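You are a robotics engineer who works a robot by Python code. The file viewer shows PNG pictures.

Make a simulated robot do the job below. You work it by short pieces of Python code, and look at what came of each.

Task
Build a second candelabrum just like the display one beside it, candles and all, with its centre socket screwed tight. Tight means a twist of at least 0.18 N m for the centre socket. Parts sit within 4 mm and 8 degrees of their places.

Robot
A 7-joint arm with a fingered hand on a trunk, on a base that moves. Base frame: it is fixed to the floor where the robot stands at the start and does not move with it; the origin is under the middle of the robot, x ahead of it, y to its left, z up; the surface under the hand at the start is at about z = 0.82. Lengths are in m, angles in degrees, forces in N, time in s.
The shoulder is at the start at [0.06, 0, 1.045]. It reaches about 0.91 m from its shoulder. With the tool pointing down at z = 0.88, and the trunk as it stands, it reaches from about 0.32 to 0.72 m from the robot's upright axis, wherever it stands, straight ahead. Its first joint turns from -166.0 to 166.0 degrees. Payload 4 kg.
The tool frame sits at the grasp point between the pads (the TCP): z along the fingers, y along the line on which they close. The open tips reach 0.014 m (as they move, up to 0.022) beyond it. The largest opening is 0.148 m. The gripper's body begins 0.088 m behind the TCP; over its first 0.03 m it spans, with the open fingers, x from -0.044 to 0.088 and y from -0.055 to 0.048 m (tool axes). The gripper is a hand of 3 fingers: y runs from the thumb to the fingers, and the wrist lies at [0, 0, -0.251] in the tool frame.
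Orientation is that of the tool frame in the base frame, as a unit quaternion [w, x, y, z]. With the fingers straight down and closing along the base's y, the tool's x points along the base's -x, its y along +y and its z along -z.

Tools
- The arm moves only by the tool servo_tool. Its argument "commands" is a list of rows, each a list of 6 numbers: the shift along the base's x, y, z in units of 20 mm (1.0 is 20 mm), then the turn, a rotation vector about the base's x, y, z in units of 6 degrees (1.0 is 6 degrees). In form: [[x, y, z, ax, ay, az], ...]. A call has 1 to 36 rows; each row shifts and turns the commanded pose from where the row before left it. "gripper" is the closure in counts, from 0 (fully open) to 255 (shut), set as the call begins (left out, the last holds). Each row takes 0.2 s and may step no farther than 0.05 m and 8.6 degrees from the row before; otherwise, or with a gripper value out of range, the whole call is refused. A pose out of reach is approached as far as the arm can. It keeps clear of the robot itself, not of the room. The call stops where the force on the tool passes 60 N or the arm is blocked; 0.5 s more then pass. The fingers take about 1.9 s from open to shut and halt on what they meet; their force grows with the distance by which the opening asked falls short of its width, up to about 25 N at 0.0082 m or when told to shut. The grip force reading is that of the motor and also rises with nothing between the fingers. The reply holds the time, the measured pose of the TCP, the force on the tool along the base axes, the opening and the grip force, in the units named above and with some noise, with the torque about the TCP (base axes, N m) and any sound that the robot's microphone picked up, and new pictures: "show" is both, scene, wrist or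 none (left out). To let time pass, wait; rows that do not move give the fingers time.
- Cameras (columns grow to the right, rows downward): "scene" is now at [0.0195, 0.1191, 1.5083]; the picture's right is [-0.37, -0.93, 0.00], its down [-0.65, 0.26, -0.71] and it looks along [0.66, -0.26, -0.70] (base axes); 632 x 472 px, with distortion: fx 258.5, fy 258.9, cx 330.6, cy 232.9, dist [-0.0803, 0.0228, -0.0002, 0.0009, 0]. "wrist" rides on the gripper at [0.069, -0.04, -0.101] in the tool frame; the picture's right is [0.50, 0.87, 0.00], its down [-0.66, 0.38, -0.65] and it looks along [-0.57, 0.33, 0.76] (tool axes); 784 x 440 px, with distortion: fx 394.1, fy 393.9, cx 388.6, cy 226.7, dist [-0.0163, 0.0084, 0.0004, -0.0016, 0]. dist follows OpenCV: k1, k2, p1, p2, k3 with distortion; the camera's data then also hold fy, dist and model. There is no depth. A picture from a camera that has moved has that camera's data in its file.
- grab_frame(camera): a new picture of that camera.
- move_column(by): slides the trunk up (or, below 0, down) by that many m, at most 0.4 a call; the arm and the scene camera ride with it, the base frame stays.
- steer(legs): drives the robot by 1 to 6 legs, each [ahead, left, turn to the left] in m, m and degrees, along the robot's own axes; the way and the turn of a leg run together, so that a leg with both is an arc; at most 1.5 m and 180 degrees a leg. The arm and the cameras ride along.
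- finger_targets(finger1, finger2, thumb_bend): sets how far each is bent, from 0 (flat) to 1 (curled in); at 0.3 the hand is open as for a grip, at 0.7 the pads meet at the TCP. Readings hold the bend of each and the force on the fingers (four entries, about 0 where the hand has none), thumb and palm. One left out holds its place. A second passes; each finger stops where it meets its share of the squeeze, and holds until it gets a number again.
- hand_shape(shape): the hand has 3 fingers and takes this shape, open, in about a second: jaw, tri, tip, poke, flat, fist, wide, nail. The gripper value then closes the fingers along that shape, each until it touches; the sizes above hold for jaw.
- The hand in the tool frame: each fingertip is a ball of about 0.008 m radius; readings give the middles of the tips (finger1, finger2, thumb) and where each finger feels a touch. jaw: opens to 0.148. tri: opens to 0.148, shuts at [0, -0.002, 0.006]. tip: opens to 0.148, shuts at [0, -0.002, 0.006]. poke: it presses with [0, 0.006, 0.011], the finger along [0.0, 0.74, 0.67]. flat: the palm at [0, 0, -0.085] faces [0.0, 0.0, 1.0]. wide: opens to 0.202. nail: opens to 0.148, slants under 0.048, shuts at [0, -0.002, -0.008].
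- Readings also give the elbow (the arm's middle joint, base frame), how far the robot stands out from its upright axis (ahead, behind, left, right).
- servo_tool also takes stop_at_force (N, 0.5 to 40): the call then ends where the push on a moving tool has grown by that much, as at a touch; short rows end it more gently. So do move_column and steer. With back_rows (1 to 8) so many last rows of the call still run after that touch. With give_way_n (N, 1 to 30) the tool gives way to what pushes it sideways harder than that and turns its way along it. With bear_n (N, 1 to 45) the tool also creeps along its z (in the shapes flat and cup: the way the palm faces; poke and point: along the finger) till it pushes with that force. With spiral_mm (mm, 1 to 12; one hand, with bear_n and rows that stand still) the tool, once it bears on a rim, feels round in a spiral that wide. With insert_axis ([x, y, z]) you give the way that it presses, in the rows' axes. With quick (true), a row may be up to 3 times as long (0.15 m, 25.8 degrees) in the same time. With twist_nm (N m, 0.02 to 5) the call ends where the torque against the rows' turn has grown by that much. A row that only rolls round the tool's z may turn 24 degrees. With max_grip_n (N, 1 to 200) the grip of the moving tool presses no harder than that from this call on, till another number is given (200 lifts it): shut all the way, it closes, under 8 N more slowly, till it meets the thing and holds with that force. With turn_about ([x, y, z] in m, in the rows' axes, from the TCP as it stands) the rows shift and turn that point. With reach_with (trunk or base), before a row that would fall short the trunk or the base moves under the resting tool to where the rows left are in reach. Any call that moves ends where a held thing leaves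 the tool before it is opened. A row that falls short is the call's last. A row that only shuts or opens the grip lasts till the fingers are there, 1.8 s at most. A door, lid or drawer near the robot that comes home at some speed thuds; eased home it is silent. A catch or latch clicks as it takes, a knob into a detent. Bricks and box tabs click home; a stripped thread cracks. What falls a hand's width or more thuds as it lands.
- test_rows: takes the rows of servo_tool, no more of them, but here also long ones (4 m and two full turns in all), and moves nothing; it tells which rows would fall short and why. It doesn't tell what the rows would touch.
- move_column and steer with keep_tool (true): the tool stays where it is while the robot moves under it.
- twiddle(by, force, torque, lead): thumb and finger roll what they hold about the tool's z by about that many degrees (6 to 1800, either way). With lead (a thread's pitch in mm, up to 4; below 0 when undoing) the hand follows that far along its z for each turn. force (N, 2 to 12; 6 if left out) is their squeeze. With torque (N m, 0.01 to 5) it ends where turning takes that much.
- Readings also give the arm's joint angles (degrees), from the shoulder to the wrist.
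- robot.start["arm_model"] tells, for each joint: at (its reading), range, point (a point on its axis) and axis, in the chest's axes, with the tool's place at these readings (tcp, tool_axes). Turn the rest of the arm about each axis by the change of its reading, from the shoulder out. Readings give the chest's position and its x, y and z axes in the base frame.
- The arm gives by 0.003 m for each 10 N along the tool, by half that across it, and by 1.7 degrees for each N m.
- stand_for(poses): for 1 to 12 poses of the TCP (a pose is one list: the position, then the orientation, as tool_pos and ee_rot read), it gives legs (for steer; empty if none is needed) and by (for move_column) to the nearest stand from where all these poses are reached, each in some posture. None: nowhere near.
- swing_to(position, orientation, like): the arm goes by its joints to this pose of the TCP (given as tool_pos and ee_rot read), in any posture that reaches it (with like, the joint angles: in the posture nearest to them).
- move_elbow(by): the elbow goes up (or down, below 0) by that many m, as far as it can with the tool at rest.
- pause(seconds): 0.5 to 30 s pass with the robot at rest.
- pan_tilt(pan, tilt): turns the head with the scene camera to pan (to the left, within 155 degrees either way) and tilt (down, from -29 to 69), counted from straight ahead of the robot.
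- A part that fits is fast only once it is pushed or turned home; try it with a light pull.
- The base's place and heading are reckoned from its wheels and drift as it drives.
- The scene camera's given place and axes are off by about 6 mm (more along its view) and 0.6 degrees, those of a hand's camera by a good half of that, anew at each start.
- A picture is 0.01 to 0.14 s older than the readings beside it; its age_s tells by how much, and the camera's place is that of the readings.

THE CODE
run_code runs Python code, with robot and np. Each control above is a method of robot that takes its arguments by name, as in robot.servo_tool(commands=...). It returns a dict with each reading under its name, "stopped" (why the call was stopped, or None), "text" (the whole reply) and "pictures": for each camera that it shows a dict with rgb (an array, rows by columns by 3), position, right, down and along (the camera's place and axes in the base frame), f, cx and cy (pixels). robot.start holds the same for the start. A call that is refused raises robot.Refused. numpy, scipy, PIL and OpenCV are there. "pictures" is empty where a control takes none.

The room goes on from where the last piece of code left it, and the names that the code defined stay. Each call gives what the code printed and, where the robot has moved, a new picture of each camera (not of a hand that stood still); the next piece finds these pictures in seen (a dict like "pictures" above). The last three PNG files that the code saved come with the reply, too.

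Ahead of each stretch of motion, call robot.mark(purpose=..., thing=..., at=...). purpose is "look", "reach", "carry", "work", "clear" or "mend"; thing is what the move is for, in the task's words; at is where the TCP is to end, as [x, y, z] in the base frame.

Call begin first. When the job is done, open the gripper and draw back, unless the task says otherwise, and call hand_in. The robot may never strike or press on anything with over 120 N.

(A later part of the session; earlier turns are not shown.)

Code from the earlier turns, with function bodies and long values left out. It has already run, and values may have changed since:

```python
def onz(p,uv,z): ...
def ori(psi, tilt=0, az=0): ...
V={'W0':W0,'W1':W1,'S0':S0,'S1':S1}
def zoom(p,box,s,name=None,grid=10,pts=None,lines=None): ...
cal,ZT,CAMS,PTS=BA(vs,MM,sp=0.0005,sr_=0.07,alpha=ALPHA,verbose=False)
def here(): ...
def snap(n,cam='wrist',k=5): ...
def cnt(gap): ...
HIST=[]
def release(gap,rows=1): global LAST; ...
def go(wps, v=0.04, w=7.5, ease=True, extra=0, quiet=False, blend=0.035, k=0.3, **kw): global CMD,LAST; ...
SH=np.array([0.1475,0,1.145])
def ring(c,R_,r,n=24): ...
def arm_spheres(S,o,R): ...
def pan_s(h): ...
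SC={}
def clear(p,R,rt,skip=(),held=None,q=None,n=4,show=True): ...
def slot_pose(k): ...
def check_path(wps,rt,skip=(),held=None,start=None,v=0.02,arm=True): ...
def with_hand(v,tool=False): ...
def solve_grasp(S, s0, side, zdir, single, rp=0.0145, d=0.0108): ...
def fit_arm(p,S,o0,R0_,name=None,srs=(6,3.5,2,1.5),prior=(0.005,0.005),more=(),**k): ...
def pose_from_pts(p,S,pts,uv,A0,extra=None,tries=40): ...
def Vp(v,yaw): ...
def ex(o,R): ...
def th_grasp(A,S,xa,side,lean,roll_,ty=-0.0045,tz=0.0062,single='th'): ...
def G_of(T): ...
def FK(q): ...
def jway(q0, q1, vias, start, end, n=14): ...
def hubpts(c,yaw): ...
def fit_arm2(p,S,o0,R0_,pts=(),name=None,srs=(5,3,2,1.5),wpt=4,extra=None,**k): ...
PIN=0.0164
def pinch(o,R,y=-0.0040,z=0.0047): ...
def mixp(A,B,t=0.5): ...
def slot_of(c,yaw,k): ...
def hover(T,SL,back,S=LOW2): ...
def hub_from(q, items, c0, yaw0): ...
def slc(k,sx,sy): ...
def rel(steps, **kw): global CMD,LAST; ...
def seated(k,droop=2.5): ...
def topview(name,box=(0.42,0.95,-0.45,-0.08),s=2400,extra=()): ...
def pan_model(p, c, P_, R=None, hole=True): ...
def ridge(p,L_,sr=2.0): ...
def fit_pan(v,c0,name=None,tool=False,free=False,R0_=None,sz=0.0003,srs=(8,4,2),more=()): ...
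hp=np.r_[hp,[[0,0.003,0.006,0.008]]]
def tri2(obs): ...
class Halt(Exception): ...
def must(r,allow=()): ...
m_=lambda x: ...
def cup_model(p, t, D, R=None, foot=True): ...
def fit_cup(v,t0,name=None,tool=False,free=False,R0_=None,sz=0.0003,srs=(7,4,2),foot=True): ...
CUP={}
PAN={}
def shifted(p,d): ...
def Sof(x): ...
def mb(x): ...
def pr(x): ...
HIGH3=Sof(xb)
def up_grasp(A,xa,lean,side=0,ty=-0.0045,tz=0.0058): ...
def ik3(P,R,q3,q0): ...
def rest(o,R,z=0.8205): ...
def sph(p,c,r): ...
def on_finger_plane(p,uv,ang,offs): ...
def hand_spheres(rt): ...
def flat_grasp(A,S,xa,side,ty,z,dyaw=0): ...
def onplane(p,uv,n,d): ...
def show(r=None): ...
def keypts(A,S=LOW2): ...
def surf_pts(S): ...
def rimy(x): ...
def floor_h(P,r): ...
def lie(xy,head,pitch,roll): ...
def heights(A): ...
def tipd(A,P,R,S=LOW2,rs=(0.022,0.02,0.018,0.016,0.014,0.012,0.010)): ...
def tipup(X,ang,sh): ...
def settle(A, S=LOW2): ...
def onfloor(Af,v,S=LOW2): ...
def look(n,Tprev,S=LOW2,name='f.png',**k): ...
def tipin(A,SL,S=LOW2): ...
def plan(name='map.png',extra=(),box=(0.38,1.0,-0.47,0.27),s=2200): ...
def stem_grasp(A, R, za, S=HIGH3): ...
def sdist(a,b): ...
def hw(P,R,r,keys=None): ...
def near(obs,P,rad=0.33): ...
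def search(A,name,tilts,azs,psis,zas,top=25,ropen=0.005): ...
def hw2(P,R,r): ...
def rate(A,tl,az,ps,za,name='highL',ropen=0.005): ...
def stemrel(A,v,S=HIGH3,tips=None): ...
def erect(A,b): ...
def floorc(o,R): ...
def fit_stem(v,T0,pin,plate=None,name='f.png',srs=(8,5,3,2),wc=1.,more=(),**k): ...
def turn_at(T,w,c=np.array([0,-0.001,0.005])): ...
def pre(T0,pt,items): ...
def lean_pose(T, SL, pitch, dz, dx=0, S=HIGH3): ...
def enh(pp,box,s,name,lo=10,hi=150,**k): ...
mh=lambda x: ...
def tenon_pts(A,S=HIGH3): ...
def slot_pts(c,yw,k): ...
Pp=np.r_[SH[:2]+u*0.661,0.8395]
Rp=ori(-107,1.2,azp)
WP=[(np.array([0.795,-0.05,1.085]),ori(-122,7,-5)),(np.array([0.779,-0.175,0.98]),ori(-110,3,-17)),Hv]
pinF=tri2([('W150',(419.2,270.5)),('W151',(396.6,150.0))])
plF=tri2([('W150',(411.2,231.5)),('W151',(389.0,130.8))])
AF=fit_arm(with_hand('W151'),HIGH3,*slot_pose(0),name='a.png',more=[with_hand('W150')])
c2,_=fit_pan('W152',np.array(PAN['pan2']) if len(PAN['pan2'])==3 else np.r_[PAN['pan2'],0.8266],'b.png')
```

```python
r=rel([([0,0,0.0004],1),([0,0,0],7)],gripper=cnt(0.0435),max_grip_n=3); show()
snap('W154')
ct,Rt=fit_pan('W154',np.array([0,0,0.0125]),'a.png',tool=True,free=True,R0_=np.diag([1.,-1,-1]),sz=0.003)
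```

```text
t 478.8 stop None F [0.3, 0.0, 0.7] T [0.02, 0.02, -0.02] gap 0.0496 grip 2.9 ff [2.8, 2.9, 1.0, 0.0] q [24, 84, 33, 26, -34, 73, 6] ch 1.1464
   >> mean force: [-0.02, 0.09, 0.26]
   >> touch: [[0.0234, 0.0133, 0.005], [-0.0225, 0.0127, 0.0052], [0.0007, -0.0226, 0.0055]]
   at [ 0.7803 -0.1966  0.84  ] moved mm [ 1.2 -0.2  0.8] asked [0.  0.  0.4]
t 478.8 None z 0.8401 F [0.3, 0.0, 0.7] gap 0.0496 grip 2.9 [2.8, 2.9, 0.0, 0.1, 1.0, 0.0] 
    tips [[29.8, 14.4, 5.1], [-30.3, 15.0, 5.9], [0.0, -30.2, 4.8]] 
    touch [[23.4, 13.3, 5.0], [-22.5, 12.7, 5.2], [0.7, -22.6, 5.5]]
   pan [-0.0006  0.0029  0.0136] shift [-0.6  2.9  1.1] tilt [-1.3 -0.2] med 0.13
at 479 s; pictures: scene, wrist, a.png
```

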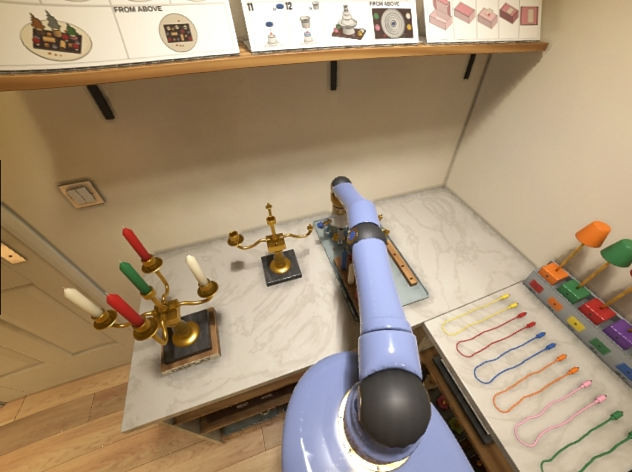

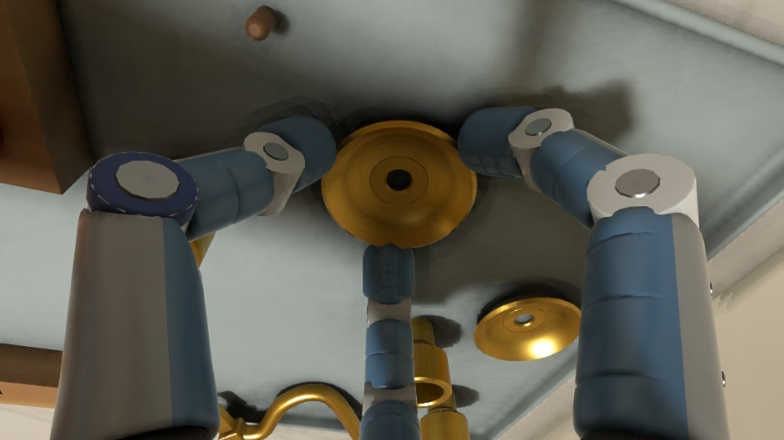

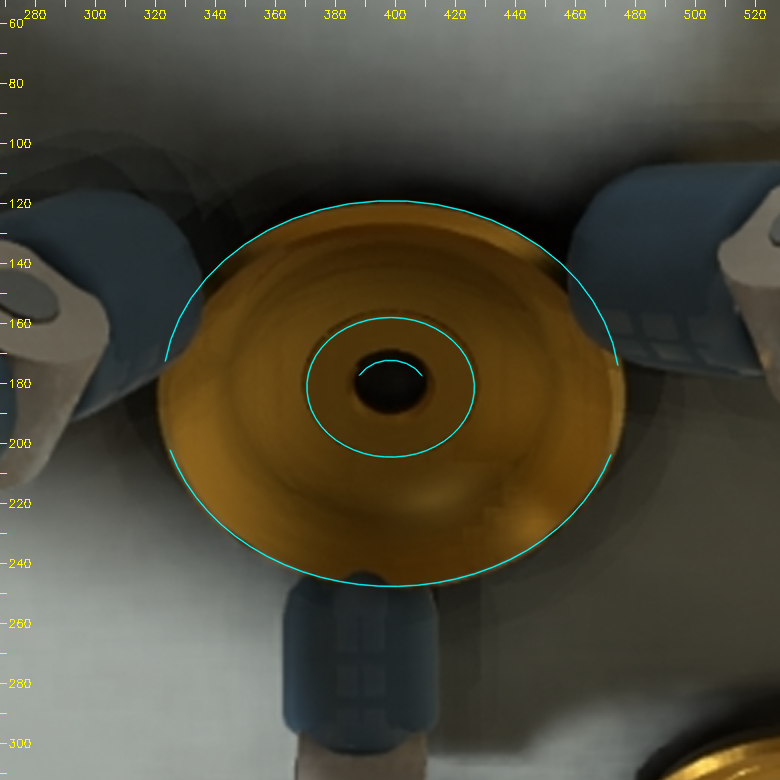

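```python
Hp=np.array([0.8162,0.0558,1.0669])
robot.mark(purpose='carry',thing='drip pan',at=[0.8162,0.0558,1.064])
p0,R0h=here()
must(go([(p0+[-0.001,0,0.012],R0h),(p0+[-0.002,0.001,0.05],R0h)],v=0.012)); show()
snap('W155')
ct,Rt=fit_pan('W155',ct,'a.png',tool=True,free=True,R0_=Rt,sz=0.003); print(Rt[:,2])
```

```text
t 480.1 stop stopped in row 5: the held thing left the tool; the commanded pose is now the measured one F [-0.1, 0.2, -0.3] T [-0.02, 0.0, -0.01] gap 0.0415 grip 3.4 ff [0.0, 0.1, 0.0, 0.0] q [24, 81, 33, 28, -33, 74, 7] ch 1.1464
   >> stopped in row 5: the held thing left the tool; the commanded pose is now the measured one
   at [ 0.7792 -0.1961  0.865 ] err mm [  0.9  -0.5 -24.9] deg [ 0.18 -0.02  0.1 ]
Traceback (most recent call last):
  File "code280", line 5, in <module>
    must(go([(p0+[-0.001,0,0.012],R0h),(p0+[-0.002,0.001,0.05],R0h)],v=0.012)); show()
    ~~~~^^^^^^^^^^^^^^^^^^^^^^^^^^^^^^^^^^^^^^^^^^^^^^^^^^^^^^^^^^^^^^^^^^^^^^
  File "code143", line 4, in must
    if r['stopped'] and not any(a in r['stopped'] for a in allow): raise Halt(r['stopped'])
                                                                   ^^^^^^^^^^^^^^^^^^^^^^^^
Halt: stopped in row 5: the held thing left the tool; the commanded pose is now the measured one
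at 480 s; pictures: scene, wrist
```

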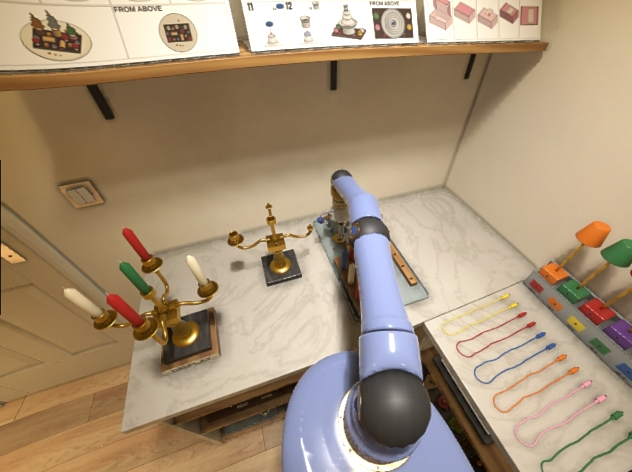

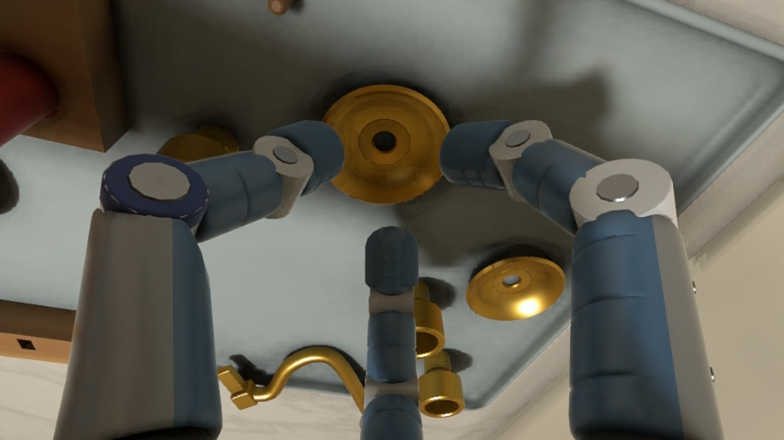

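```python
snap('W155')
c2,_=fit_pan('W155',onz(CAMS['W155'],(385,141),0.8262),'a.png')
for i,h in enumerate(HIST):
    r=h['r']
    if 0.044<r['finger_gap']<0.056 and r['grip_force']>0.8 and r.get('touch'):
        print(i,r['time_s'],np.round(h['p'],4),'tilt %.1f'%np.degrees(np.arccos(-h['R'][2,2])),'gap',r['finger_gap'],r['grip_force'],r['finger forces'],'\n     tips',(np.array(r['fingertips'])*1e3).round(1).tolist(),'touch',[None if t is None else (np.array(t)*1e3).round(1).tolist() for t in r['touch']])
```

```text
pan [ 0.7767 -0.1972  0.8254] shift [-0.1 -1.4 -0.8] tilt [0.2 0.1] med 0.30
20 60.6 [ 0.4678 -0.2649  0.9998] tilt 0.1 gap 0.0557 25.4 [25.1, 9.0, 0.0, 0.0, 25.9, 0.0] 
     tips [[33.6, 20.3, 4.6], [-15.8, 10.1, 4.8], [0.5, -38.6, 4.9]] touch [[31.9, 16.1, 5.0], [-11.8, 6.9, 4.2], [2.1, -36.0, 5.5]]
21 64.0 [0.741  0.0637 1.0156] tilt 3.2 gap 0.0553 25.1 [25.8, 5.3, 0.0, 0.1, 27.0, 0.0] 
     tips [[33.6, 20.3, 4.6], [-16.2, 9.8, 4.8], [0.5, -38.6, 4.9]] touch [[31.1, 16.7, 5.8], [-11.4, 6.4, 4.8], [2.0, -35.6, 5.0]]
22 66.6 [0.7405 0.0641 0.9728] tilt 1.1 gap 0.0552 25.0 [26.4, 5.1, 0.0, 0.0, 27.6, 0.0] 
     tips [[33.4, 19.1, 6.2], [-16.2, 9.8, 4.8], [0.5, -38.6, 4.9]] touch [[30.9, 15.4, 4.9], [-11.6, 5.7, 4.7], [2.4, -36.1, 4.9]]
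52 278.5 [ 0.7413 -0.278   0.8697] tilt 0.3 gap 0.0456 6.9 [6.4, 5.8, 0.0, 0.0, 5.8, 0.0] 
     tips [[28.3, 16.2, 5.1], [-27.9, 17.5, 6.2], [-0.5, -26.8, 6.4]] touch [[23.2, 13.8, 4.2], [-22.8, 15.5, 4.8], [0.3, -22.0, 4.5]]
53 282.2 [0.737  0.1885 1.0846] tilt 0.2 gap 0.0453 6.8 [6.1, 6.1, 0.1, 0.1, 4.5, 0.0] 
     tips [[28.3, 16.2, 5.1], [-27.9, 17.5, 6.2], [-0.5, -26.8, 6.4]] touch [[22.8, 15.4, 3.7], [-22.4, 15.7, 4.7], [0.4, -21.4, 3.5]]
58 293.0 [ 0.4801 -0.0734  0.8351] tilt 0.3 gap 0.0464 2.3 [3.3, 2.9, 0.0, 0.0, 2.6, 0.0] 
     tips [[28.0, 16.2, 5.5], [-29.3, 15.8, 6.6], [0.5, -29.8, 5.7]] touch [[24.3, 15.0, 9.2], [-24.3, 13.9, 8.3], [0.7, -24.4, 6.7]]
59 294.3 [ 0.4808 -0.0701  0.8608] tilt 0.3 gap 0.0464 3.7 [2.6, 2.6, 0.0, 0.0, 2.3, 0.0] 
     tips [[28.0, 16.2, 5.5], [-28.7, 16.7, 6.6], [0.5, -29.8, 5.7]] touch [[22.7, 15.2, 6.1], [-22.5, 14.3, 6.1], [-0.6, -24.1, 5.0]]
60 298.0 [0.7345 0.1876 1.0427] tilt 0.2 gap 0.0479 3.5 [2.5, 2.7, 0.1, 0.1, 1.7, 0.0] 
     tips [[28.1, 17.7, 5.3], [-29.6, 17.8, 6.2], [0.5, -29.8, 5.7]] touch [[22.8, 15.5, 5.5], [-23.4, 14.5, 6.2], [1.0, -24.1, 4.3]]
61 300.3 [0.7381 0.1894 1.0153] tilt 0.1 gap 0.0442 3.3 [0.5, 1.5, 0.1, 0.0, 0.8, 0.0] 
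     tips [[24.7, 15.2, 5.1], [-26.6, 15.9, 4.5], [0.2, -28.8, 4.7]] touch [[20.0, 12.9, 0.5], [-19.2, 13.8, 3.4], [-1.8, -23.1, 1.0]]
122 478.8 [ 0.7803 -0.1966  0.84  ] tilt 1.0 gap 0.0496 2.9 [2.8, 2.9, 0.0, 0.1, 1.0, 0.0] 
     tips [[29.8, 14.4, 5.1], [-30.3, 15.0, 5.9], [0.0, -30.2, 4.8]] touch [[23.4, 13.3, 5.0], [-22.5, 12.7, 5.2], [0.7, -22.6, 5.5]]
at 480 s; pictures: a.png
```

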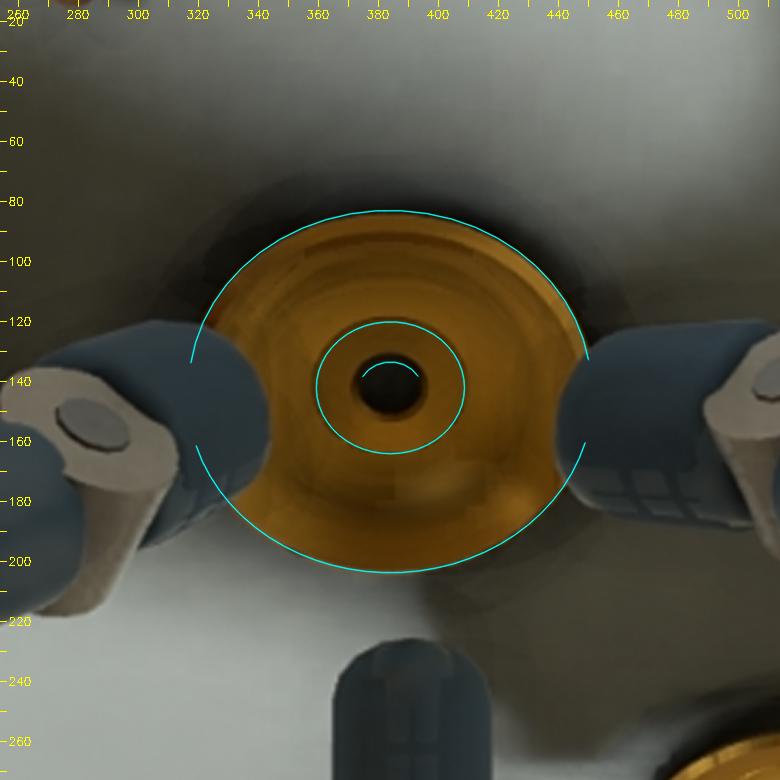

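```python
for i in [49,50,51,52,55,56,57,58,59,60,61,121,122]:
    h=HIST[i];r=h['r']
    print(i,r['time_s'],'from',np.round(h['p0'],4),'to',np.round(h['p'],4),'F',r['force'],'gap',r['finger_gap'],r['grip_force'],r['finger forces'],(r['stopped'] or '')[:30])
for k in V:
    v=V[k]
    if v.get('tips') is not None and 'tcp' in v and v['tcp'][2]<0.845:
        rr=np.linalg.norm(np.array(v['tips'])[:,:2],axis=1)
        if 0.026<rr.mean()<0.036: print(k,v['tcp'],(np.array(v['tips'])*1e3).round(1).tolist())
```

```text
49 268.9 from [0.725  0.1378 0.9722] to [0.6916 0.1485 0.9751] F [-0.5, 1.2, -0.4] gap 0.0171 0.0 [0.0, 0.0, 0.1, 0.0, 0.1, 0.0] 
50 273.0 from [0.6916 0.1487 0.9751] to [ 0.7437 -0.2804  0.8842] F [-0.1, 0.1, -0.3] gap 0.0657 0.1 [0.1, 0.1, 0.0, 0.0, 0.1, 0.1] 
51 275.6 from [ 0.7444 -0.2799  0.8839] to [ 0.7439 -0.2806  0.8381] F [0.1, 0.0, 2.1] gap 0.0661 0.1 [0.8, 0.4, 0.1, 0.0, 0.0, 0.0] stopped in row 4: the force on
52 278.5 from [ 0.7434 -0.2799  0.8381] to [ 0.7413 -0.278   0.8697] F [-0.2, -0.3, 0.0] gap 0.0456 6.9 [6.4, 5.8, 0.0, 0.0, 5.8, 0.0] 
55 285.3 from [0.7378 0.1897 1.0421] to [0.7382 0.1894 1.0285] F [1.4, 1.2, 2.7] gap 0.0002 5.0 [0.1, 0.0, 0.0, 0.0, 0.1, 0.1] stopped in row 6: the force on
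56 288.4 from [0.7382 0.1894 1.0285] to [ 0.4823 -0.0668  0.8924] F [-0.6, -0.4, 0.5] gap 0.0631 0.0 [0.1, 0.0, 0.0, 0.0, 0.1, 0.1] 
57 291.6 from [ 0.4821 -0.0676  0.8939] to [ 0.4801 -0.0734  0.8349] F [0.4, 0.7, 2.7] gap 0.0631 0.1 [0.9, 0.4, 0.0, 0.0, 0.6, 0.1] stopped in row 5: the force on
58 293.0 from [ 0.4801 -0.0734  0.8349] to [ 0.4801 -0.0734  0.8351] F [-0.1, 0.3, 1.5] gap 0.0464 2.3 [3.3, 2.9, 0.0, 0.0, 2.6, 0.0] 
59 294.3 from [ 0.4798 -0.0728  0.8356] to [ 0.4808 -0.0701  0.8608] F [0.7, -0.8, -0.6] gap 0.0464 3.7 [2.6, 2.6, 0.0, 0.0, 2.3, 0.0] 
60 298.0 from [ 0.4815 -0.0692  0.8606] to [0.7345 0.1876 1.0427] F [1.2, -0.4, 0.4] gap 0.0479 3.5 [2.5, 2.7, 0.1, 0.1, 1.7, 0.0] 
61 300.3 from [0.7345 0.1876 1.0427] to [0.7381 0.1894 1.0153] F [-2.2, -0.1, -0.6] gap 0.0442 3.3 [0.5, 1.5, 0.1, 0.0, 0.8, 0.0] 
121 476.8 from [ 0.7786 -0.1961  0.8452] to [ 0.7791 -0.1964  0.8392] F [-0.6, -0.1, 1.1] gap 0.0734 0.1 [0.2, 0.0, 0.0, 0.0, 0.9, 0.0] stopped in row 3: the force on
122 478.8 from [ 0.7791 -0.1964  0.8392] to [ 0.7803 -0.1966  0.84  ] F [0.3, 0.0, 0.7] gap 0.0496 2.9 [2.8, 2.9, 0.0, 0.1, 1.0, 0.0] 
W23 [ 0.4681 -0.2516  0.8423] [[30.3, 23.1, 4.8], [-18.2, 9.4, 3.1], [0.5, -38.6, 4.9]]
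W154 [ 0.7803 -0.1966  0.84  ] [[29.8, 14.4, 5.1], [-30.3, 15.0, 5.9], [0.0, -30.2, 4.8]]
at 480 s; pictures: none, as the robot has not moved
```

```python
SC['pan2']=pan_s(c2)
Rv0=ori(-107,0,0); Pq=np.array([c2[0]-0.0008,c2[1]+0.0002,0.8385])
print(np.linalg.norm(Pq+[0,0,0.251]-SH))
robot.mark(purpose='mend',thing='drip pan',at=[float(x) for x in Pq])
CMD=None
must(go([(Pq+[0,0,0.022],Rv0)],v=0.01,gripper=cnt(0.064),extra=1))
must(go([(Pq+[0,0,0.005],Rv0)],v=0.012))
r=go([(Pq+[0,0,-0.003],Rv0)],v=0.003,ease=False,stop_at_force=2.3); show()
```

```text
0.6609168183073788
t 481.1 stop None F [0.4, 0.5, -0.3] T [0.03, -0.02, 0.02] gap 0.0632 grip 0.1 ff [0.0, 0.0, 0.0, 0.1] q [24, 81, 33, 27, -33, 75, 7] ch 1.1464
   at [ 0.7756 -0.1968  0.8619] err mm [-0.3  0.2  1.4] deg [-0.09 -0.16 -0.25]
t 482.1 stop None F [-0.3, 0.6, 0.4] T [0.0, 0.01, 0.01] gap 0.0633 grip 0.0 ff [0.1, 0.0, 0.1, 0.0] q [24, 84, 32, 25, -33, 74, 6] ch 1.1464
   at [ 0.7756 -0.1968  0.8434] err mm [-0.3  0.2 -0.1] deg [-0.12 -0.08 -0.17]
t 483.4 stop stopped in row 3: the force on the tool changed by as much as was asked; the commanded pose now lies on the row's line, as far along as the tool got F [-0.4, -0.4, 1.7] T [-0.05, -0.01, 0.02] gap 0.0633 grip 0.0 ff [0.3, 1.0, 0.3, 0.0] q [24, 84, 32, 25, -33, 74, 6] ch 1.1463
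   >> touch: [-, [-0.0354, 0.0193, 0.0157], [0.0007, -0.0427, 0.0152]]
   >> stopped in row 3: the force on the tool changed by as much as was asked; the commanded pose now lies on the row's line, as far along as the tool got
   at [ 0.7759 -0.1975  0.8392] err mm [-0.1 -0.4  3.7] deg [-0.12 -0.21 -0.25]
t 483.4 stopped in row 3: the force on the tool changed by as much as was asked; the commanded pose now lies on the row's line, as far along as the tool got z 0.8397 F [-0.4, -0.4, 1.7] gap 0.0633 grip 0.0 [0.3, 1.0, 0.1, 0.1, 0.3, 0.0] 
    tips [[34.1, 19.3, 6.1], [-33.9, 20.5, 6.2], [-0.2, -40.2, 5.7]] 
    touch [None, [-35.4, 19.3, 15.7], [0.7, -42.7, 15.2]]
at 483 s; pictures: scene, wrist
```

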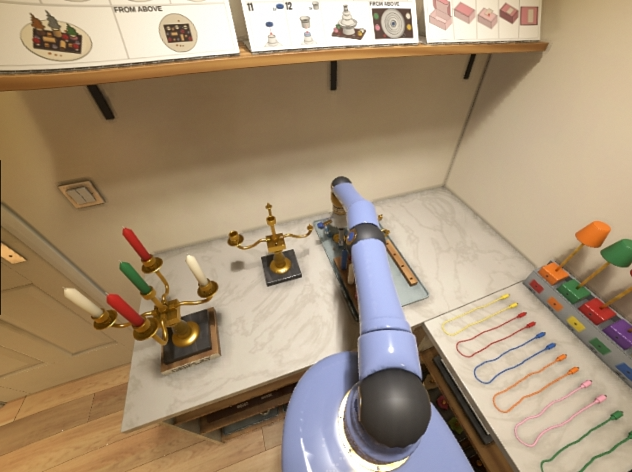

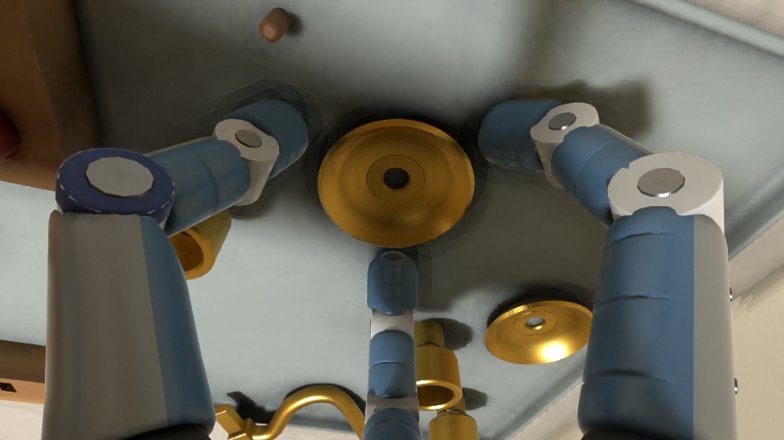

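```python
r=rel([([0,0,-0.0007],1),([0,0,0],6)],gripper=cnt(0.041),max_grip_n=4); show()
snap('W156')
ct,Rt=fit_pan('W156',np.array([0,0,0.0125]),'a.png',tool=True,free=True,R0_=np.diag([1.,-1,-1]),sz=0.003)
```

```text
t 485.0 stop None F [1.1, 0.2, 3.1] T [-0.06, -0.01, 0.02] gap 0.0489 grip 3.7 ff [4.1, 5.1, 2.7, 0.0] q [23, 84, 32, 24, -33, 74, 6] ch 1.1462
   >> mean force: [-0.1, -0.04, 2.97]
   >> touch: [[0.0226, 0.0141, 0.0076], [-0.0247, 0.0151, 0.0092], [-0.0004, -0.0243, 0.005]]
   at [ 0.7761 -0.1976  0.8392] moved mm [ 0.2 -0.1 -0. ] asked [ 0.   0.  -0.7]
t 485.0 None z 0.8397 F [1.1, 0.2, 3.1] gap 0.0489 grip 3.7 [4.1, 5.1, 0.0, 0.0, 2.7, 0.0] 
    tips [[28.1, 16.1, 5.6], [-28.0, 15.8, 6.6], [-0.5, -32.0, 6.7]] 
    touch [[22.6, 14.1, 7.6], [-24.7, 15.1, 9.2], [-0.4, -24.3, 5.0]]
   pan [-0.0009  0.0005  0.013 ] shift [-0.9  0.5  0.5] tilt [0.8 0.1] med 0.13
at 485 s; pictures: scene, wrist, a.png
```

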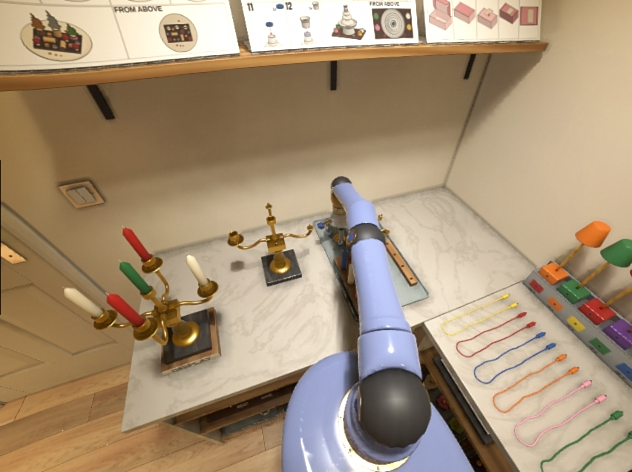

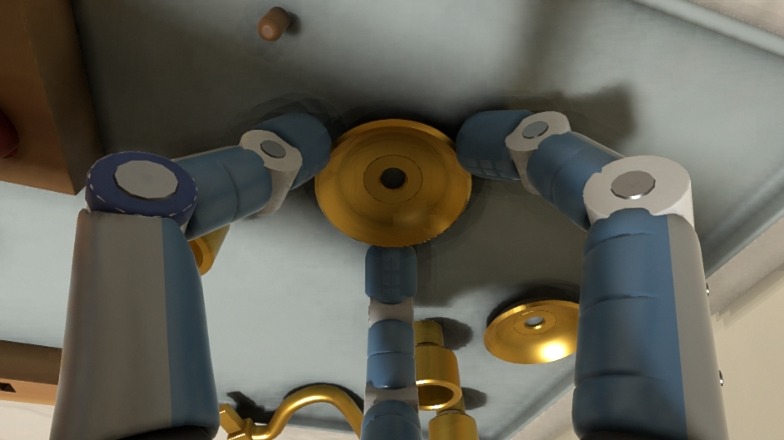

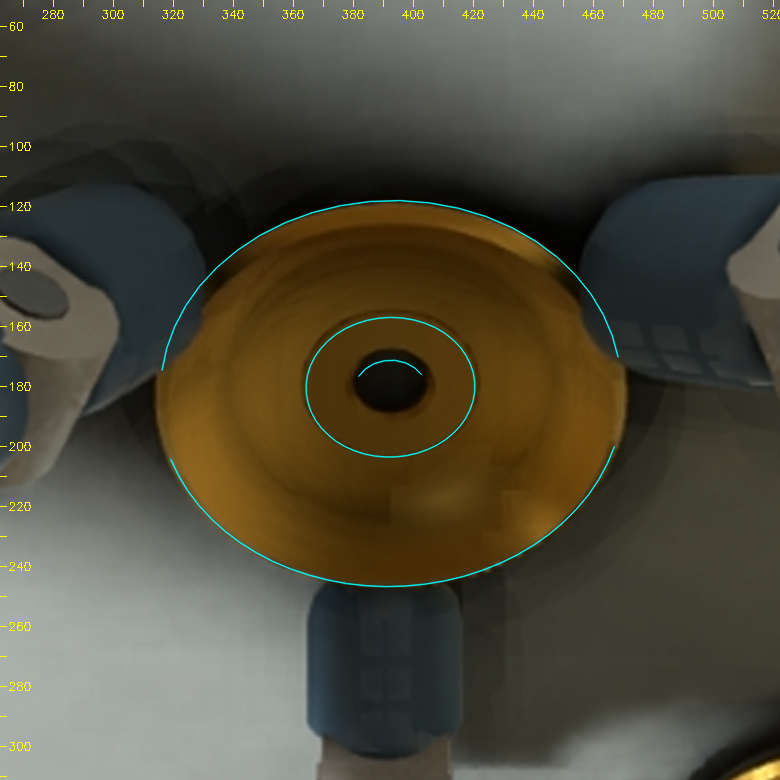

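```python
for k in V:
    v=V[k]
    if v.get('tips') is not None and 'tcp' in v:
        rr=np.linalg.norm(np.array(v['tips'])[:,:2],axis=1)
        if 0.029<rr.mean()<0.0345 and rr.std()<0.004:
            print(k,v['tcp'],(np.array(v['tips'])*1e3).round(1).tolist())
            try: fit_pan(k,np.array([0,0.001,0.0125]),None,tool=True,free=True,R0_=np.diag([1.,-1,-1]),sz=0.003)
            except Exception as e: print(e)
```

```text
W6 [ 0.6202 -0.3254  0.8888] [[26.1, 15.9, 5.2], [-27.4, 14.5, 5.8], [0.1, -30.4, 6.5]]
   pan [0.0025 0.0013 0.0125] shift [2.5 0.3 0. ] tilt [ 0.5 -4.6] med 0.22
W30 [ 0.7322 -0.1552  0.9599] [[27.8, 16.6, 5.9], [-28.7, 15.9, 4.9], [-0.1, -32.3, 6.6]]
   pan [-0.0049  0.0028  0.0214] shift [-4.9  1.8  8.9] tilt [-7.7  2.7] med 0.27
W37 [0.7238 0.0653 1.0699] [[25.8, 15.5, 5.8], [-25.4, 14.6, 6.2], [-0.2, -28.6, 6.4]]
   pan [0.0007 0.0007 0.0117] shift [ 0.7 -0.3 -0.8] tilt [  8.1 -12.8] med 0.29
W40 [0.7262 0.0613 1.0682] [[27.0, 15.3, 6.2], [-26.2, 14.9, 4.6], [-0.2, -30.2, 4.9]]
   pan [0.0016 0.0016 0.011 ] shift [ 1.6  0.6 -1.5] tilt [ -8.3 -12. ] med 0.35
W41 [0.7232 0.0661 1.0683] [[27.0, 15.3, 6.2], [-26.2, 14.9, 4.6], [-0.2, -30.2, 4.9]]
   pan [-0.0025  0.0046  0.0121] shift [-2.5  3.6 -0.4] tilt [-1.2  1.3] med 0.05
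W44 [ 0.6671 -0.3019  0.8998] [[26.5, 15.4, 4.8], [-24.4, 15.3, 5.5], [0.5, -29.6, 5.8]]
   pan [ 0.0061 -0.0023  0.0023] shift [  6.1  -3.3 -10.2] tilt [ 6.  -6.2] med 0.36
W45 [ 0.6745 -0.3243  0.8531] [[26.5, 15.4, 4.8], [-24.4, 15.3, 5.5], [0.5, -29.6, 5.8]]
   pan [0.     0.001  0.0125] shift [ 0. -0.  0.] tilt [ 0. -0.] med 0.00
W53 [ 0.6548 -0.3341  0.9047] [[29.7, 16.5, 5.4], [-27.8, 16.5, 5.5], [0.1, -32.9, 6.2]]
   pan [0.0035 0.0012 0.0125] shift [ 3.5  0.2 -0. ] tilt [-3.1 -4. ] med 0.27
W72 [ 0.7413 -0.278   0.8697] [[28.3, 16.2, 5.1], [-27.9, 17.5, 6.2], [-0.5, -26.8, 6.4]]
   pan [-0.0006  0.0037  0.0117] shift [-0.6  2.7 -0.8] tilt [ 1.2 -1.5] med 0.18
W73 [0.737  0.1885 1.0846] [[28.3, 16.2, 5.1], [-27.9, 17.5, 6.2], [-0.5, -26.8, 6.4]]
   pan [-0.0003  0.0038  0.0113] shift [-0.3  2.8 -1.2] tilt [ 1.8 -2. ] med 0.11
W77 [ 0.4808 -0.0701  0.8608] [[28.0, 16.2, 5.5], [-28.7, 16.7, 6.6], [0.5, -29.8, 5.7]]
   pan [-0.0011  0.0019  0.0125] shift [-1.1  0.9  0. ] tilt [ 1.4 -1.1] med 0.14
W78 [0.7345 0.1876 1.0427] [[28.1, 17.7, 5.3], [-29.6, 17.8, 6.2], [0.5, -29.8, 5.7]]
   pan [0.0022 0.0009 0.0102] shift [ 2.2 -0.1 -2.3] tilt [1.8 3.4] med 0.29
W79 [0.7381 0.1894 1.0153] [[24.7, 15.2, 5.1], [-26.6, 15.9, 4.5], [0.2, -28.8, 4.7]]
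   pan [0.0026 0.0028 0.0063] shift [ 2.6  1.8 -6.2] tilt [ -6.9 -13.8] med 0.29
W154 [ 0.7803 -0.1966  0.84  ] [[29.8, 14.4, 5.1], [-30.3, 15.0, 5.9], [0.0, -30.2, 4.8]]
   pan [-0.0006  0.0029  0.0136] shift [-0.6  1.9  1.1] tilt [-1.3 -0.1] med 0.13
W156 [ 0.7761 -0.1976  0.8392] [[28.1, 16.1, 5.6], [-28.0, 15.8, 6.6], [-0.5, -32.0, 6.7]]
   pan [-0.0009  0.0005  0.013 ] shift [-0.9 -0.5  0.5] tilt [0.8 0.2] med 0.14
at 485 s; pictures: none, as the robot has not moved
```

```python
robot.mark(purpose='carry',thing='drip pan',at=[0.8162,0.0558,1.064])
r=rel([([0,0,-0.001],1),([0,0,0],2),([0,0,0.004],2),([0,0,0.005],1)]); show()
snap('W157')
ct,Rt=fit_pan('W157',ct,'a.png',tool=True,free=True,R0_=np.diag([1.,-1,-1]),sz=0.003)
```

```text
t 486.7 stop None F [0.4, -1.0, 0.5] T [0.01, -0.01, 0.01] gap 0.0488 grip 3.9 ff [3.2, 3.2, 2.4, 0.1] q [24, 83, 32, 26, -33, 74, 7] ch 1.1461
   >> touch: [[0.0221, 0.0129, 0.0045], [-0.0218, 0.014, 0.0059], [0.0003, -0.0245, 0.0043]]
   at [ 0.7758 -0.1965  0.8467] moved mm [-0.3  1.1  7.5] asked [0. 0. 8.]
t 486.7 None z 0.8472 F [0.4, -1.0, 0.5] gap 0.0488 grip 3.9 [3.2, 3.2, 0.0, 0.1, 2.4, 0.1] 
    tips [[28.1, 16.1, 5.6], [-28.5, 16.1, 4.8], [0.6, -31.2, 5.5]] 
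    touch [[22.1, 12.9, 4.5], [-21.8, 14.0, 5.9], [0.3, -24.5, 4.3]]
   pan [-0.0004  0.0006  0.0126] shift [ 0.5  0.1 -0.4] tilt [0.9 1. ] med 0.12
at 487 s; pictures: scene, wrist, a.png
```

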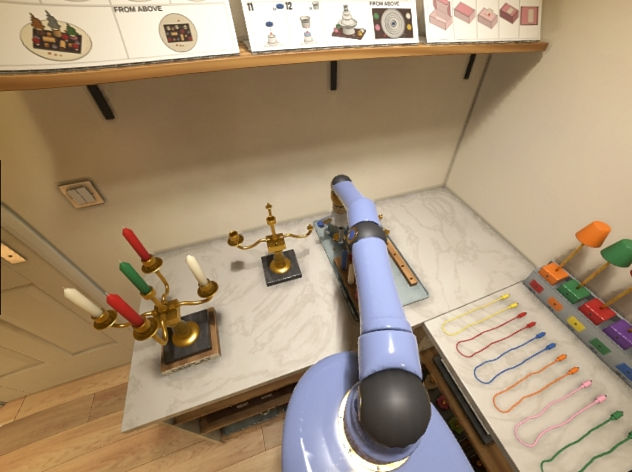

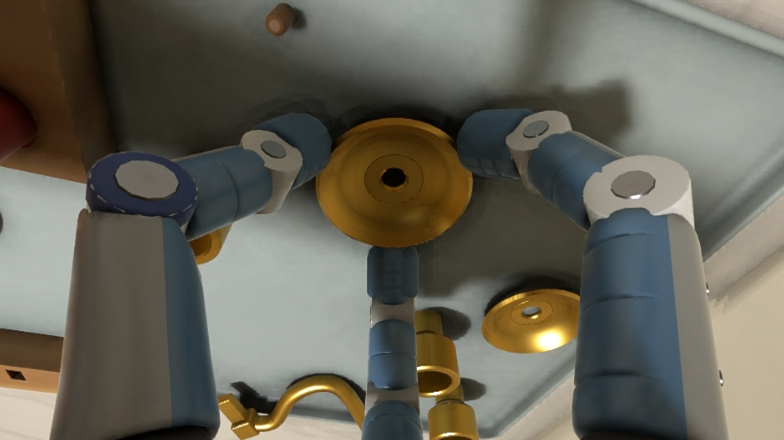

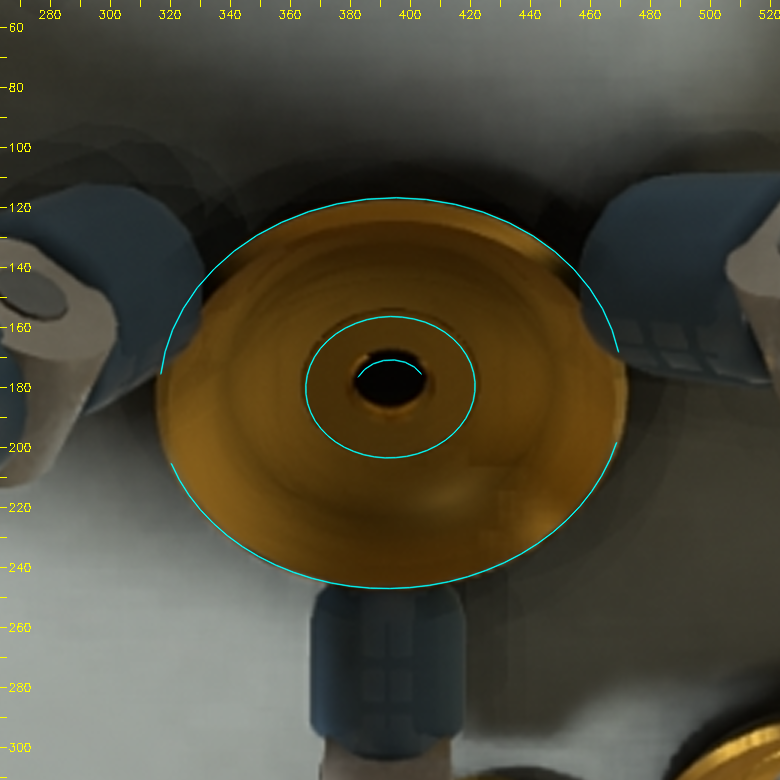

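```python
Rh=ori(-107,8.5,4); hole=pinF+[0,0,0.009]
Ph=hole-Rh@ct
Rs=ori(-107,6,4); Ps=plF+[0,0,0.002]-Rs@ct
p0,R0h=here()
WP=[(p0+[0.002,0.004,0.07],ori(-107,1,-15)),(np.array([0.79,-0.12,1.06]),ori(-107,5.5,-10)),(np.array([0.808,0.0,1.108]),ori(-107,8.5,0)),(Ph+[-0.001,-0.004,0.012],Rh),(Ph,Rh)]
check_path(WP,0.032,skip=('pan2',),held=hp)
clear(Ps,Rs,0.04,skip=('pan2',))
print(Ph,Ps)
```

```text
path rows 22 max reach 0.661 held/highL 5.3@21 th/cup4 21.7@0 thtip/highL 22.6@21 f2tip/highL 23.2@21 thtip/cup4 23.7@0 f1tip/highL 24.5@21 q6 max 85 q7 0..21
   reach 0.664  th/socket 15.7 f2tip/highL 21.3 thtip/highL 21.3 f1tip/highL 21.5
[0.8139 0.0563 1.0883] [0.8141 0.056  1.0639]
at 487 s; pictures: none, as the robot has not moved
```

```python
must(go(WP,v=0.035)); show()
snap('W158')
ct,Rt=fit_pan('W158',ct,'a.png',tool=True,free=True,R0_=Rt,sz=0.003)
v=V['W158']; hw_=v['tcp']+v['R']@ct; print('hole',hw_,'minus pin',((hw_-pinF)*1e3).round(1),'axis',(v['R']@Rt[:,2]).round(3))
```

```text
t 490.0 stop None F [0.7, 0.1, -0.1] T [-0.02, 0.0, 0.0] gap 0.049 grip 3.9 ff [3.5, 3.3, 2.3, 0.1] q [1, 62, 30, 24, -28, 87, 27] ch 1.1462
   >> touch: [[0.022, 0.0141, 0.005], [-0.0221, 0.0145, 0.0053], [0.0005, -0.0249, 0.005]]
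   at [0.8148 0.0563 1.089 ] err mm [1.  0.  0.6] deg [-0.24  0.07 -0.22]
t 490.0 None z 1.0889 F [0.7, 0.1, -0.1] gap 0.049 grip 3.9 [3.5, 3.3, 0.1, 0.0, 2.3, 0.1] 
    tips [[28.1, 16.1, 5.6], [-28.4, 16.4, 6.0], [0.6, -31.2, 5.5]] 
    touch [[22.0, 14.1, 5.0], [-22.1, 14.5, 5.3], [0.5, -24.9, 5.0]]
   pan [-0.0004  0.0007  0.0119] shift [ 0.   0.1 -0.7] tilt [ 0.  -2.2] med 0.10
hole [0.8172 0.0558 1.0773] minus pin [ 1.  -0.1 10.4] axis [-0.137 -0.031  0.99 ]
at 490 s; pictures: scene, wrist, a.png
```

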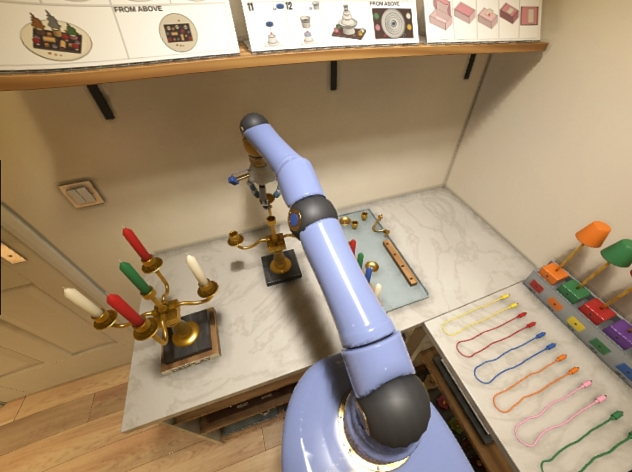

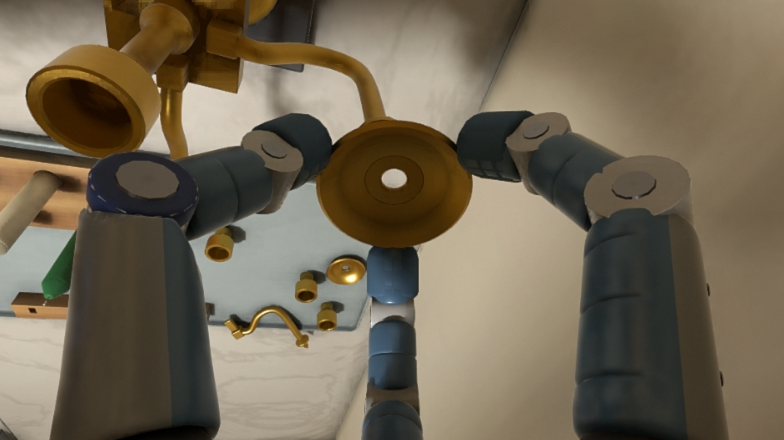

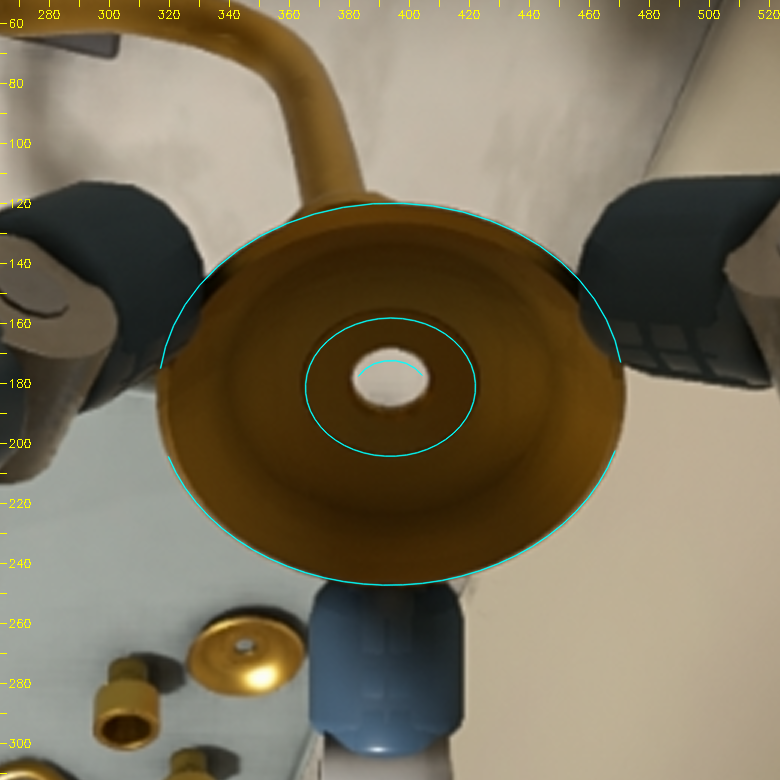

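```python
p=with_hand('W158')
pan_occ=np.c_[ring(hw_+[0,0,0.004],0.016,0.011,20)[:,:3],np.full(20,0.0115)]
p['hand']=np.r_[p['hand'],pan_occ,[np.r_[hw_,0.012]]]
A2=fit_arm(p,HIGH3,*AF,name='a.png',prior=(0.003,0.00015))
print(A2[0]+A2[1]@[HIGH3['L'],0,HIGH3['H']+PIN], AF[0]+AF[1]@[HIGH3['L'],0,HIGH3['H']+PIN])
```

```text
arm fit: shift mm [0.21 0.37 0.36] turn [-0.14 -0.32 -0.08] med px 0.28 sd [0.06 0.14 0.29] [0.14 0.12 0.1 ]
[0.8158 0.0565 1.0682] [0.8161 0.056  1.0675]
at 490 s; pictures: a.png
```

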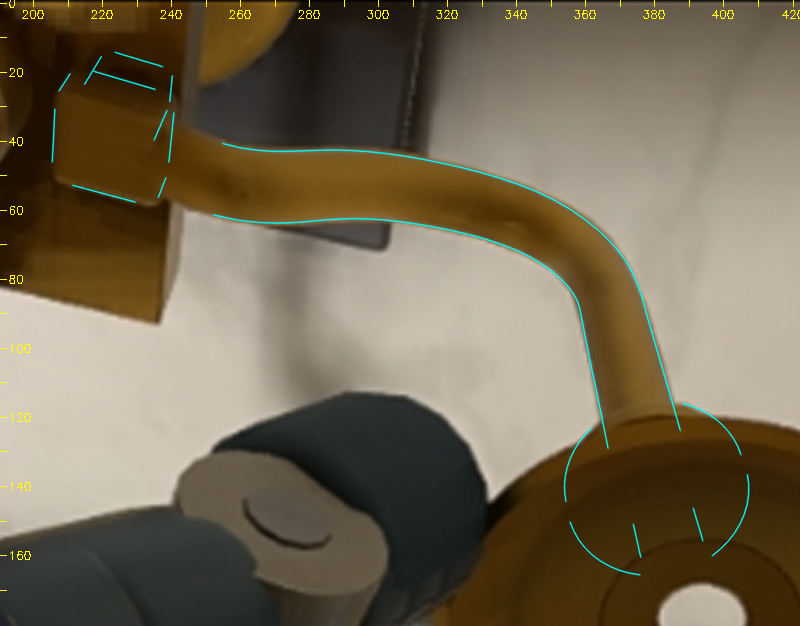

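```python
R1=ori(-107,7.6,4);R2=ori(-107,6.3,4)
WP=[(np.array([0.8160,0.0561,1.0685])-R1@ct,R1),(np.array([0.8158,0.0559,1.0535])-R2@ct,R2)]
check_path(WP,0.032,skip=('pan2','highL'))
r=go(WP,v=0.005,ease=False,blend=0.003,stop_at_force=2.0); show()
snap('W159')
```

```text
path rows 2 max reach 0.663 th/socket 20.4@1 thtip/socket 37.4@1 palm/socket 76.8@1 thtip/hub 77.3@1 thtip/low4 77.9@1 th/low4 79.4@1 q6 max 89 q7 21..22
t 491.5 stop None F [-0.2, -0.2, -0.4] T [0.02, 0.0, 0.0] gap 0.0487 grip 4.1 ff [3.3, 3.4, 1.3, 0.0] q [0, 66, 30, 21, -27, 88, 26] ch 1.1462
   >> touch: [[0.0224, 0.0134, 0.0054], [-0.0222, 0.0148, 0.0055], [-0.0002, -0.0253, 0.0011]]
   at [0.8131 0.0565 1.0636] err mm [-0.8  0.1 -1.7] deg [0.01 0.02 0.22]
t 491.5 None z 1.0632 F [-0.2, -0.2, -0.4] gap 0.0487 grip 4.1 [3.3, 3.4, 0.0, 0.0, 1.3, 0.0] 
    tips [[27.6, 15.9, 5.4], [-28.4, 16.4, 6.0], [0.5, -29.8, 3.8]] 
    touch [[22.4, 13.4, 5.4], [-22.2, 14.8, 5.5], [-0.2, -25.3, 1.1]]
at 491 s; pictures: scene, wrist
```

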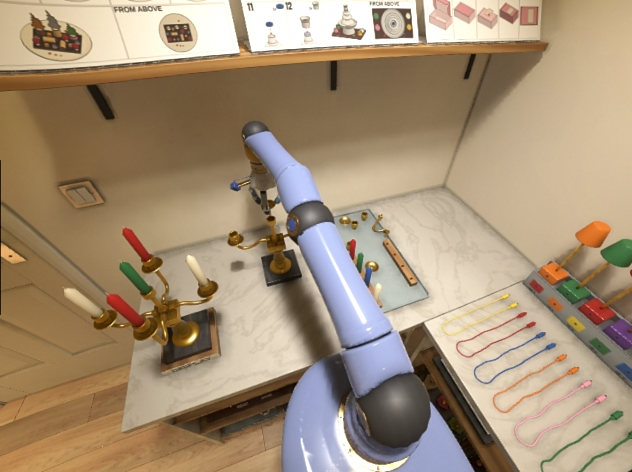

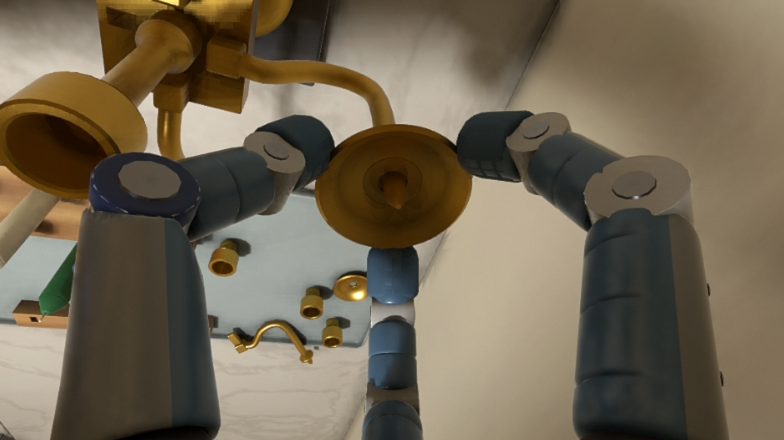

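```python
def need_tilt(P,rmax=0.659):
    d=np.array(P)-SH;az=np.degrees(np.arctan2(d[1],d[0]))
    for t in np.arange(0,60,0.25):
        if np.linalg.norm(P-0.251*ori(0,t,az)[:,2]-SH)<=rmax: return t,az
print(CUP)
t2=np.array(CUP['cup2']); 
print(need_tilt(t2+[0,0,-0.003]),need_tilt(t2+[0,0,0.03]))
Rc=ori(-110,15.5,-23.3); Pc=t2+[0,0,-0.009]-0.0058*Rc[:,2]
p0,R0h=here()
SC['panF']=pan_s(plF+[0,0,0.002]); SC.pop('pan2',None)
W1=[(p0+[0,0,0.035],ori(-107,9.5,4))]
Hc=(Pc-0.035*Rc[:,2]+[0.004,-0.002,0.005],Rc)
WP=W1+[(np.array([0.81,-0.06,1.085]),ori(-108,11,-6)),(np.array([0.805,-0.24,0.975]),ori(-110,14,-20)),Hc]
check_path(WP,0.039,skip=()); check_path([(Pc,Rc)],0.029,start=Hc)
```

```text
{'cup1': array([ 0.8495, -0.3533,  0.8595]), 'cup2': array([ 0.8139, -0.2869,  0.8592]), 'cup4': array([ 0.7099, -0.2143,  0.8598])}
(np.float64(16.0), np.float64(-23.296252364005802)) (np.float64(15.5), np.float64(-23.296252364005802))
   path rows 23 max reach 0.660 thtip/panF 13.1@0 f2tip/panF 15.9@0 th/panF 18.5@0 f1tip/panF 19.2@0 f2/panF 21.4@0 th/socket 24.5@0 q6 max 85 q7 -3..22
   path rows 2 max reach 0.659 thtip/cup2 5.3@1 f1tip/cup2 6.3@1 f2tip/cup2 7.1@1 th/cup2 8.6@1 f1/cup2 8.7@1 thtip/floor 9.0@1 q6 max 56 q7 -3..-2
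at 491 s; pictures: none, as the robot has not moved
```

```python
robot.mark(purpose='clear',thing='drip pan',at=[float(x) for x in W1[0][0]])
release(0.063,2)
must(go(W1,v=0.02)); snap('W160')
cF,RF_=fit_pan('W160',plF+[0,0,0.002],'a.png',free=True,sz=0.002)
assert abs(cF[2]-plF[2]-0.002)<0.004
robot.mark(purpose='reach',thing='candle cup',at=[float(x) for x in Pc])
must(go(WP[1:],v=0.04,gripper=cnt(0.042)))
snap('W161')
t2,_=fit_cup('W161',t2,'b.png')
```

```text
released: gap 0.0633 F [-0.4, -0.1, 0.4]
t 493.9 stop None F [-1.4, 0.1, -0.2] T [0.01, -0.01, 0.04] gap 0.0632 grip 0.0 ff [0.0, 0.0, 0.1, 0.0] q [2, 60, 30, 26, -27, 86, 27] ch 1.1462
   at [0.8129 0.0564 1.0989] err mm [-0.2 -0.2  0.3] deg [0.01 0.29 0.16]
   pan [0.8158 0.0556 1.0522] shift [-0.2  0.2  0.8] tilt [1.6 2.3] med 0.08
t 496.7 stop None F [0.3, -0.9, 0.1] T [-0.01, 0.01, -0.01] gap 0.0415 grip 0.0 ff [0.0, 0.1, 0.1, 0.0] q [31, 76, 30, 33, -33, 59, 5] ch 1.1466
   at [ 0.8076 -0.287   0.8924] err mm [-0.2 -2.4 -2.1] deg [0.13 0.27 0.3 ]
   cup top [ 0.8144 -0.2864  0.8585] shift [ 0.6  0.5 -0.7] axis [-0.002  0.004  1.   ] med 0.28
at 497 s; pictures: scene, wrist, a.png, b.png
```

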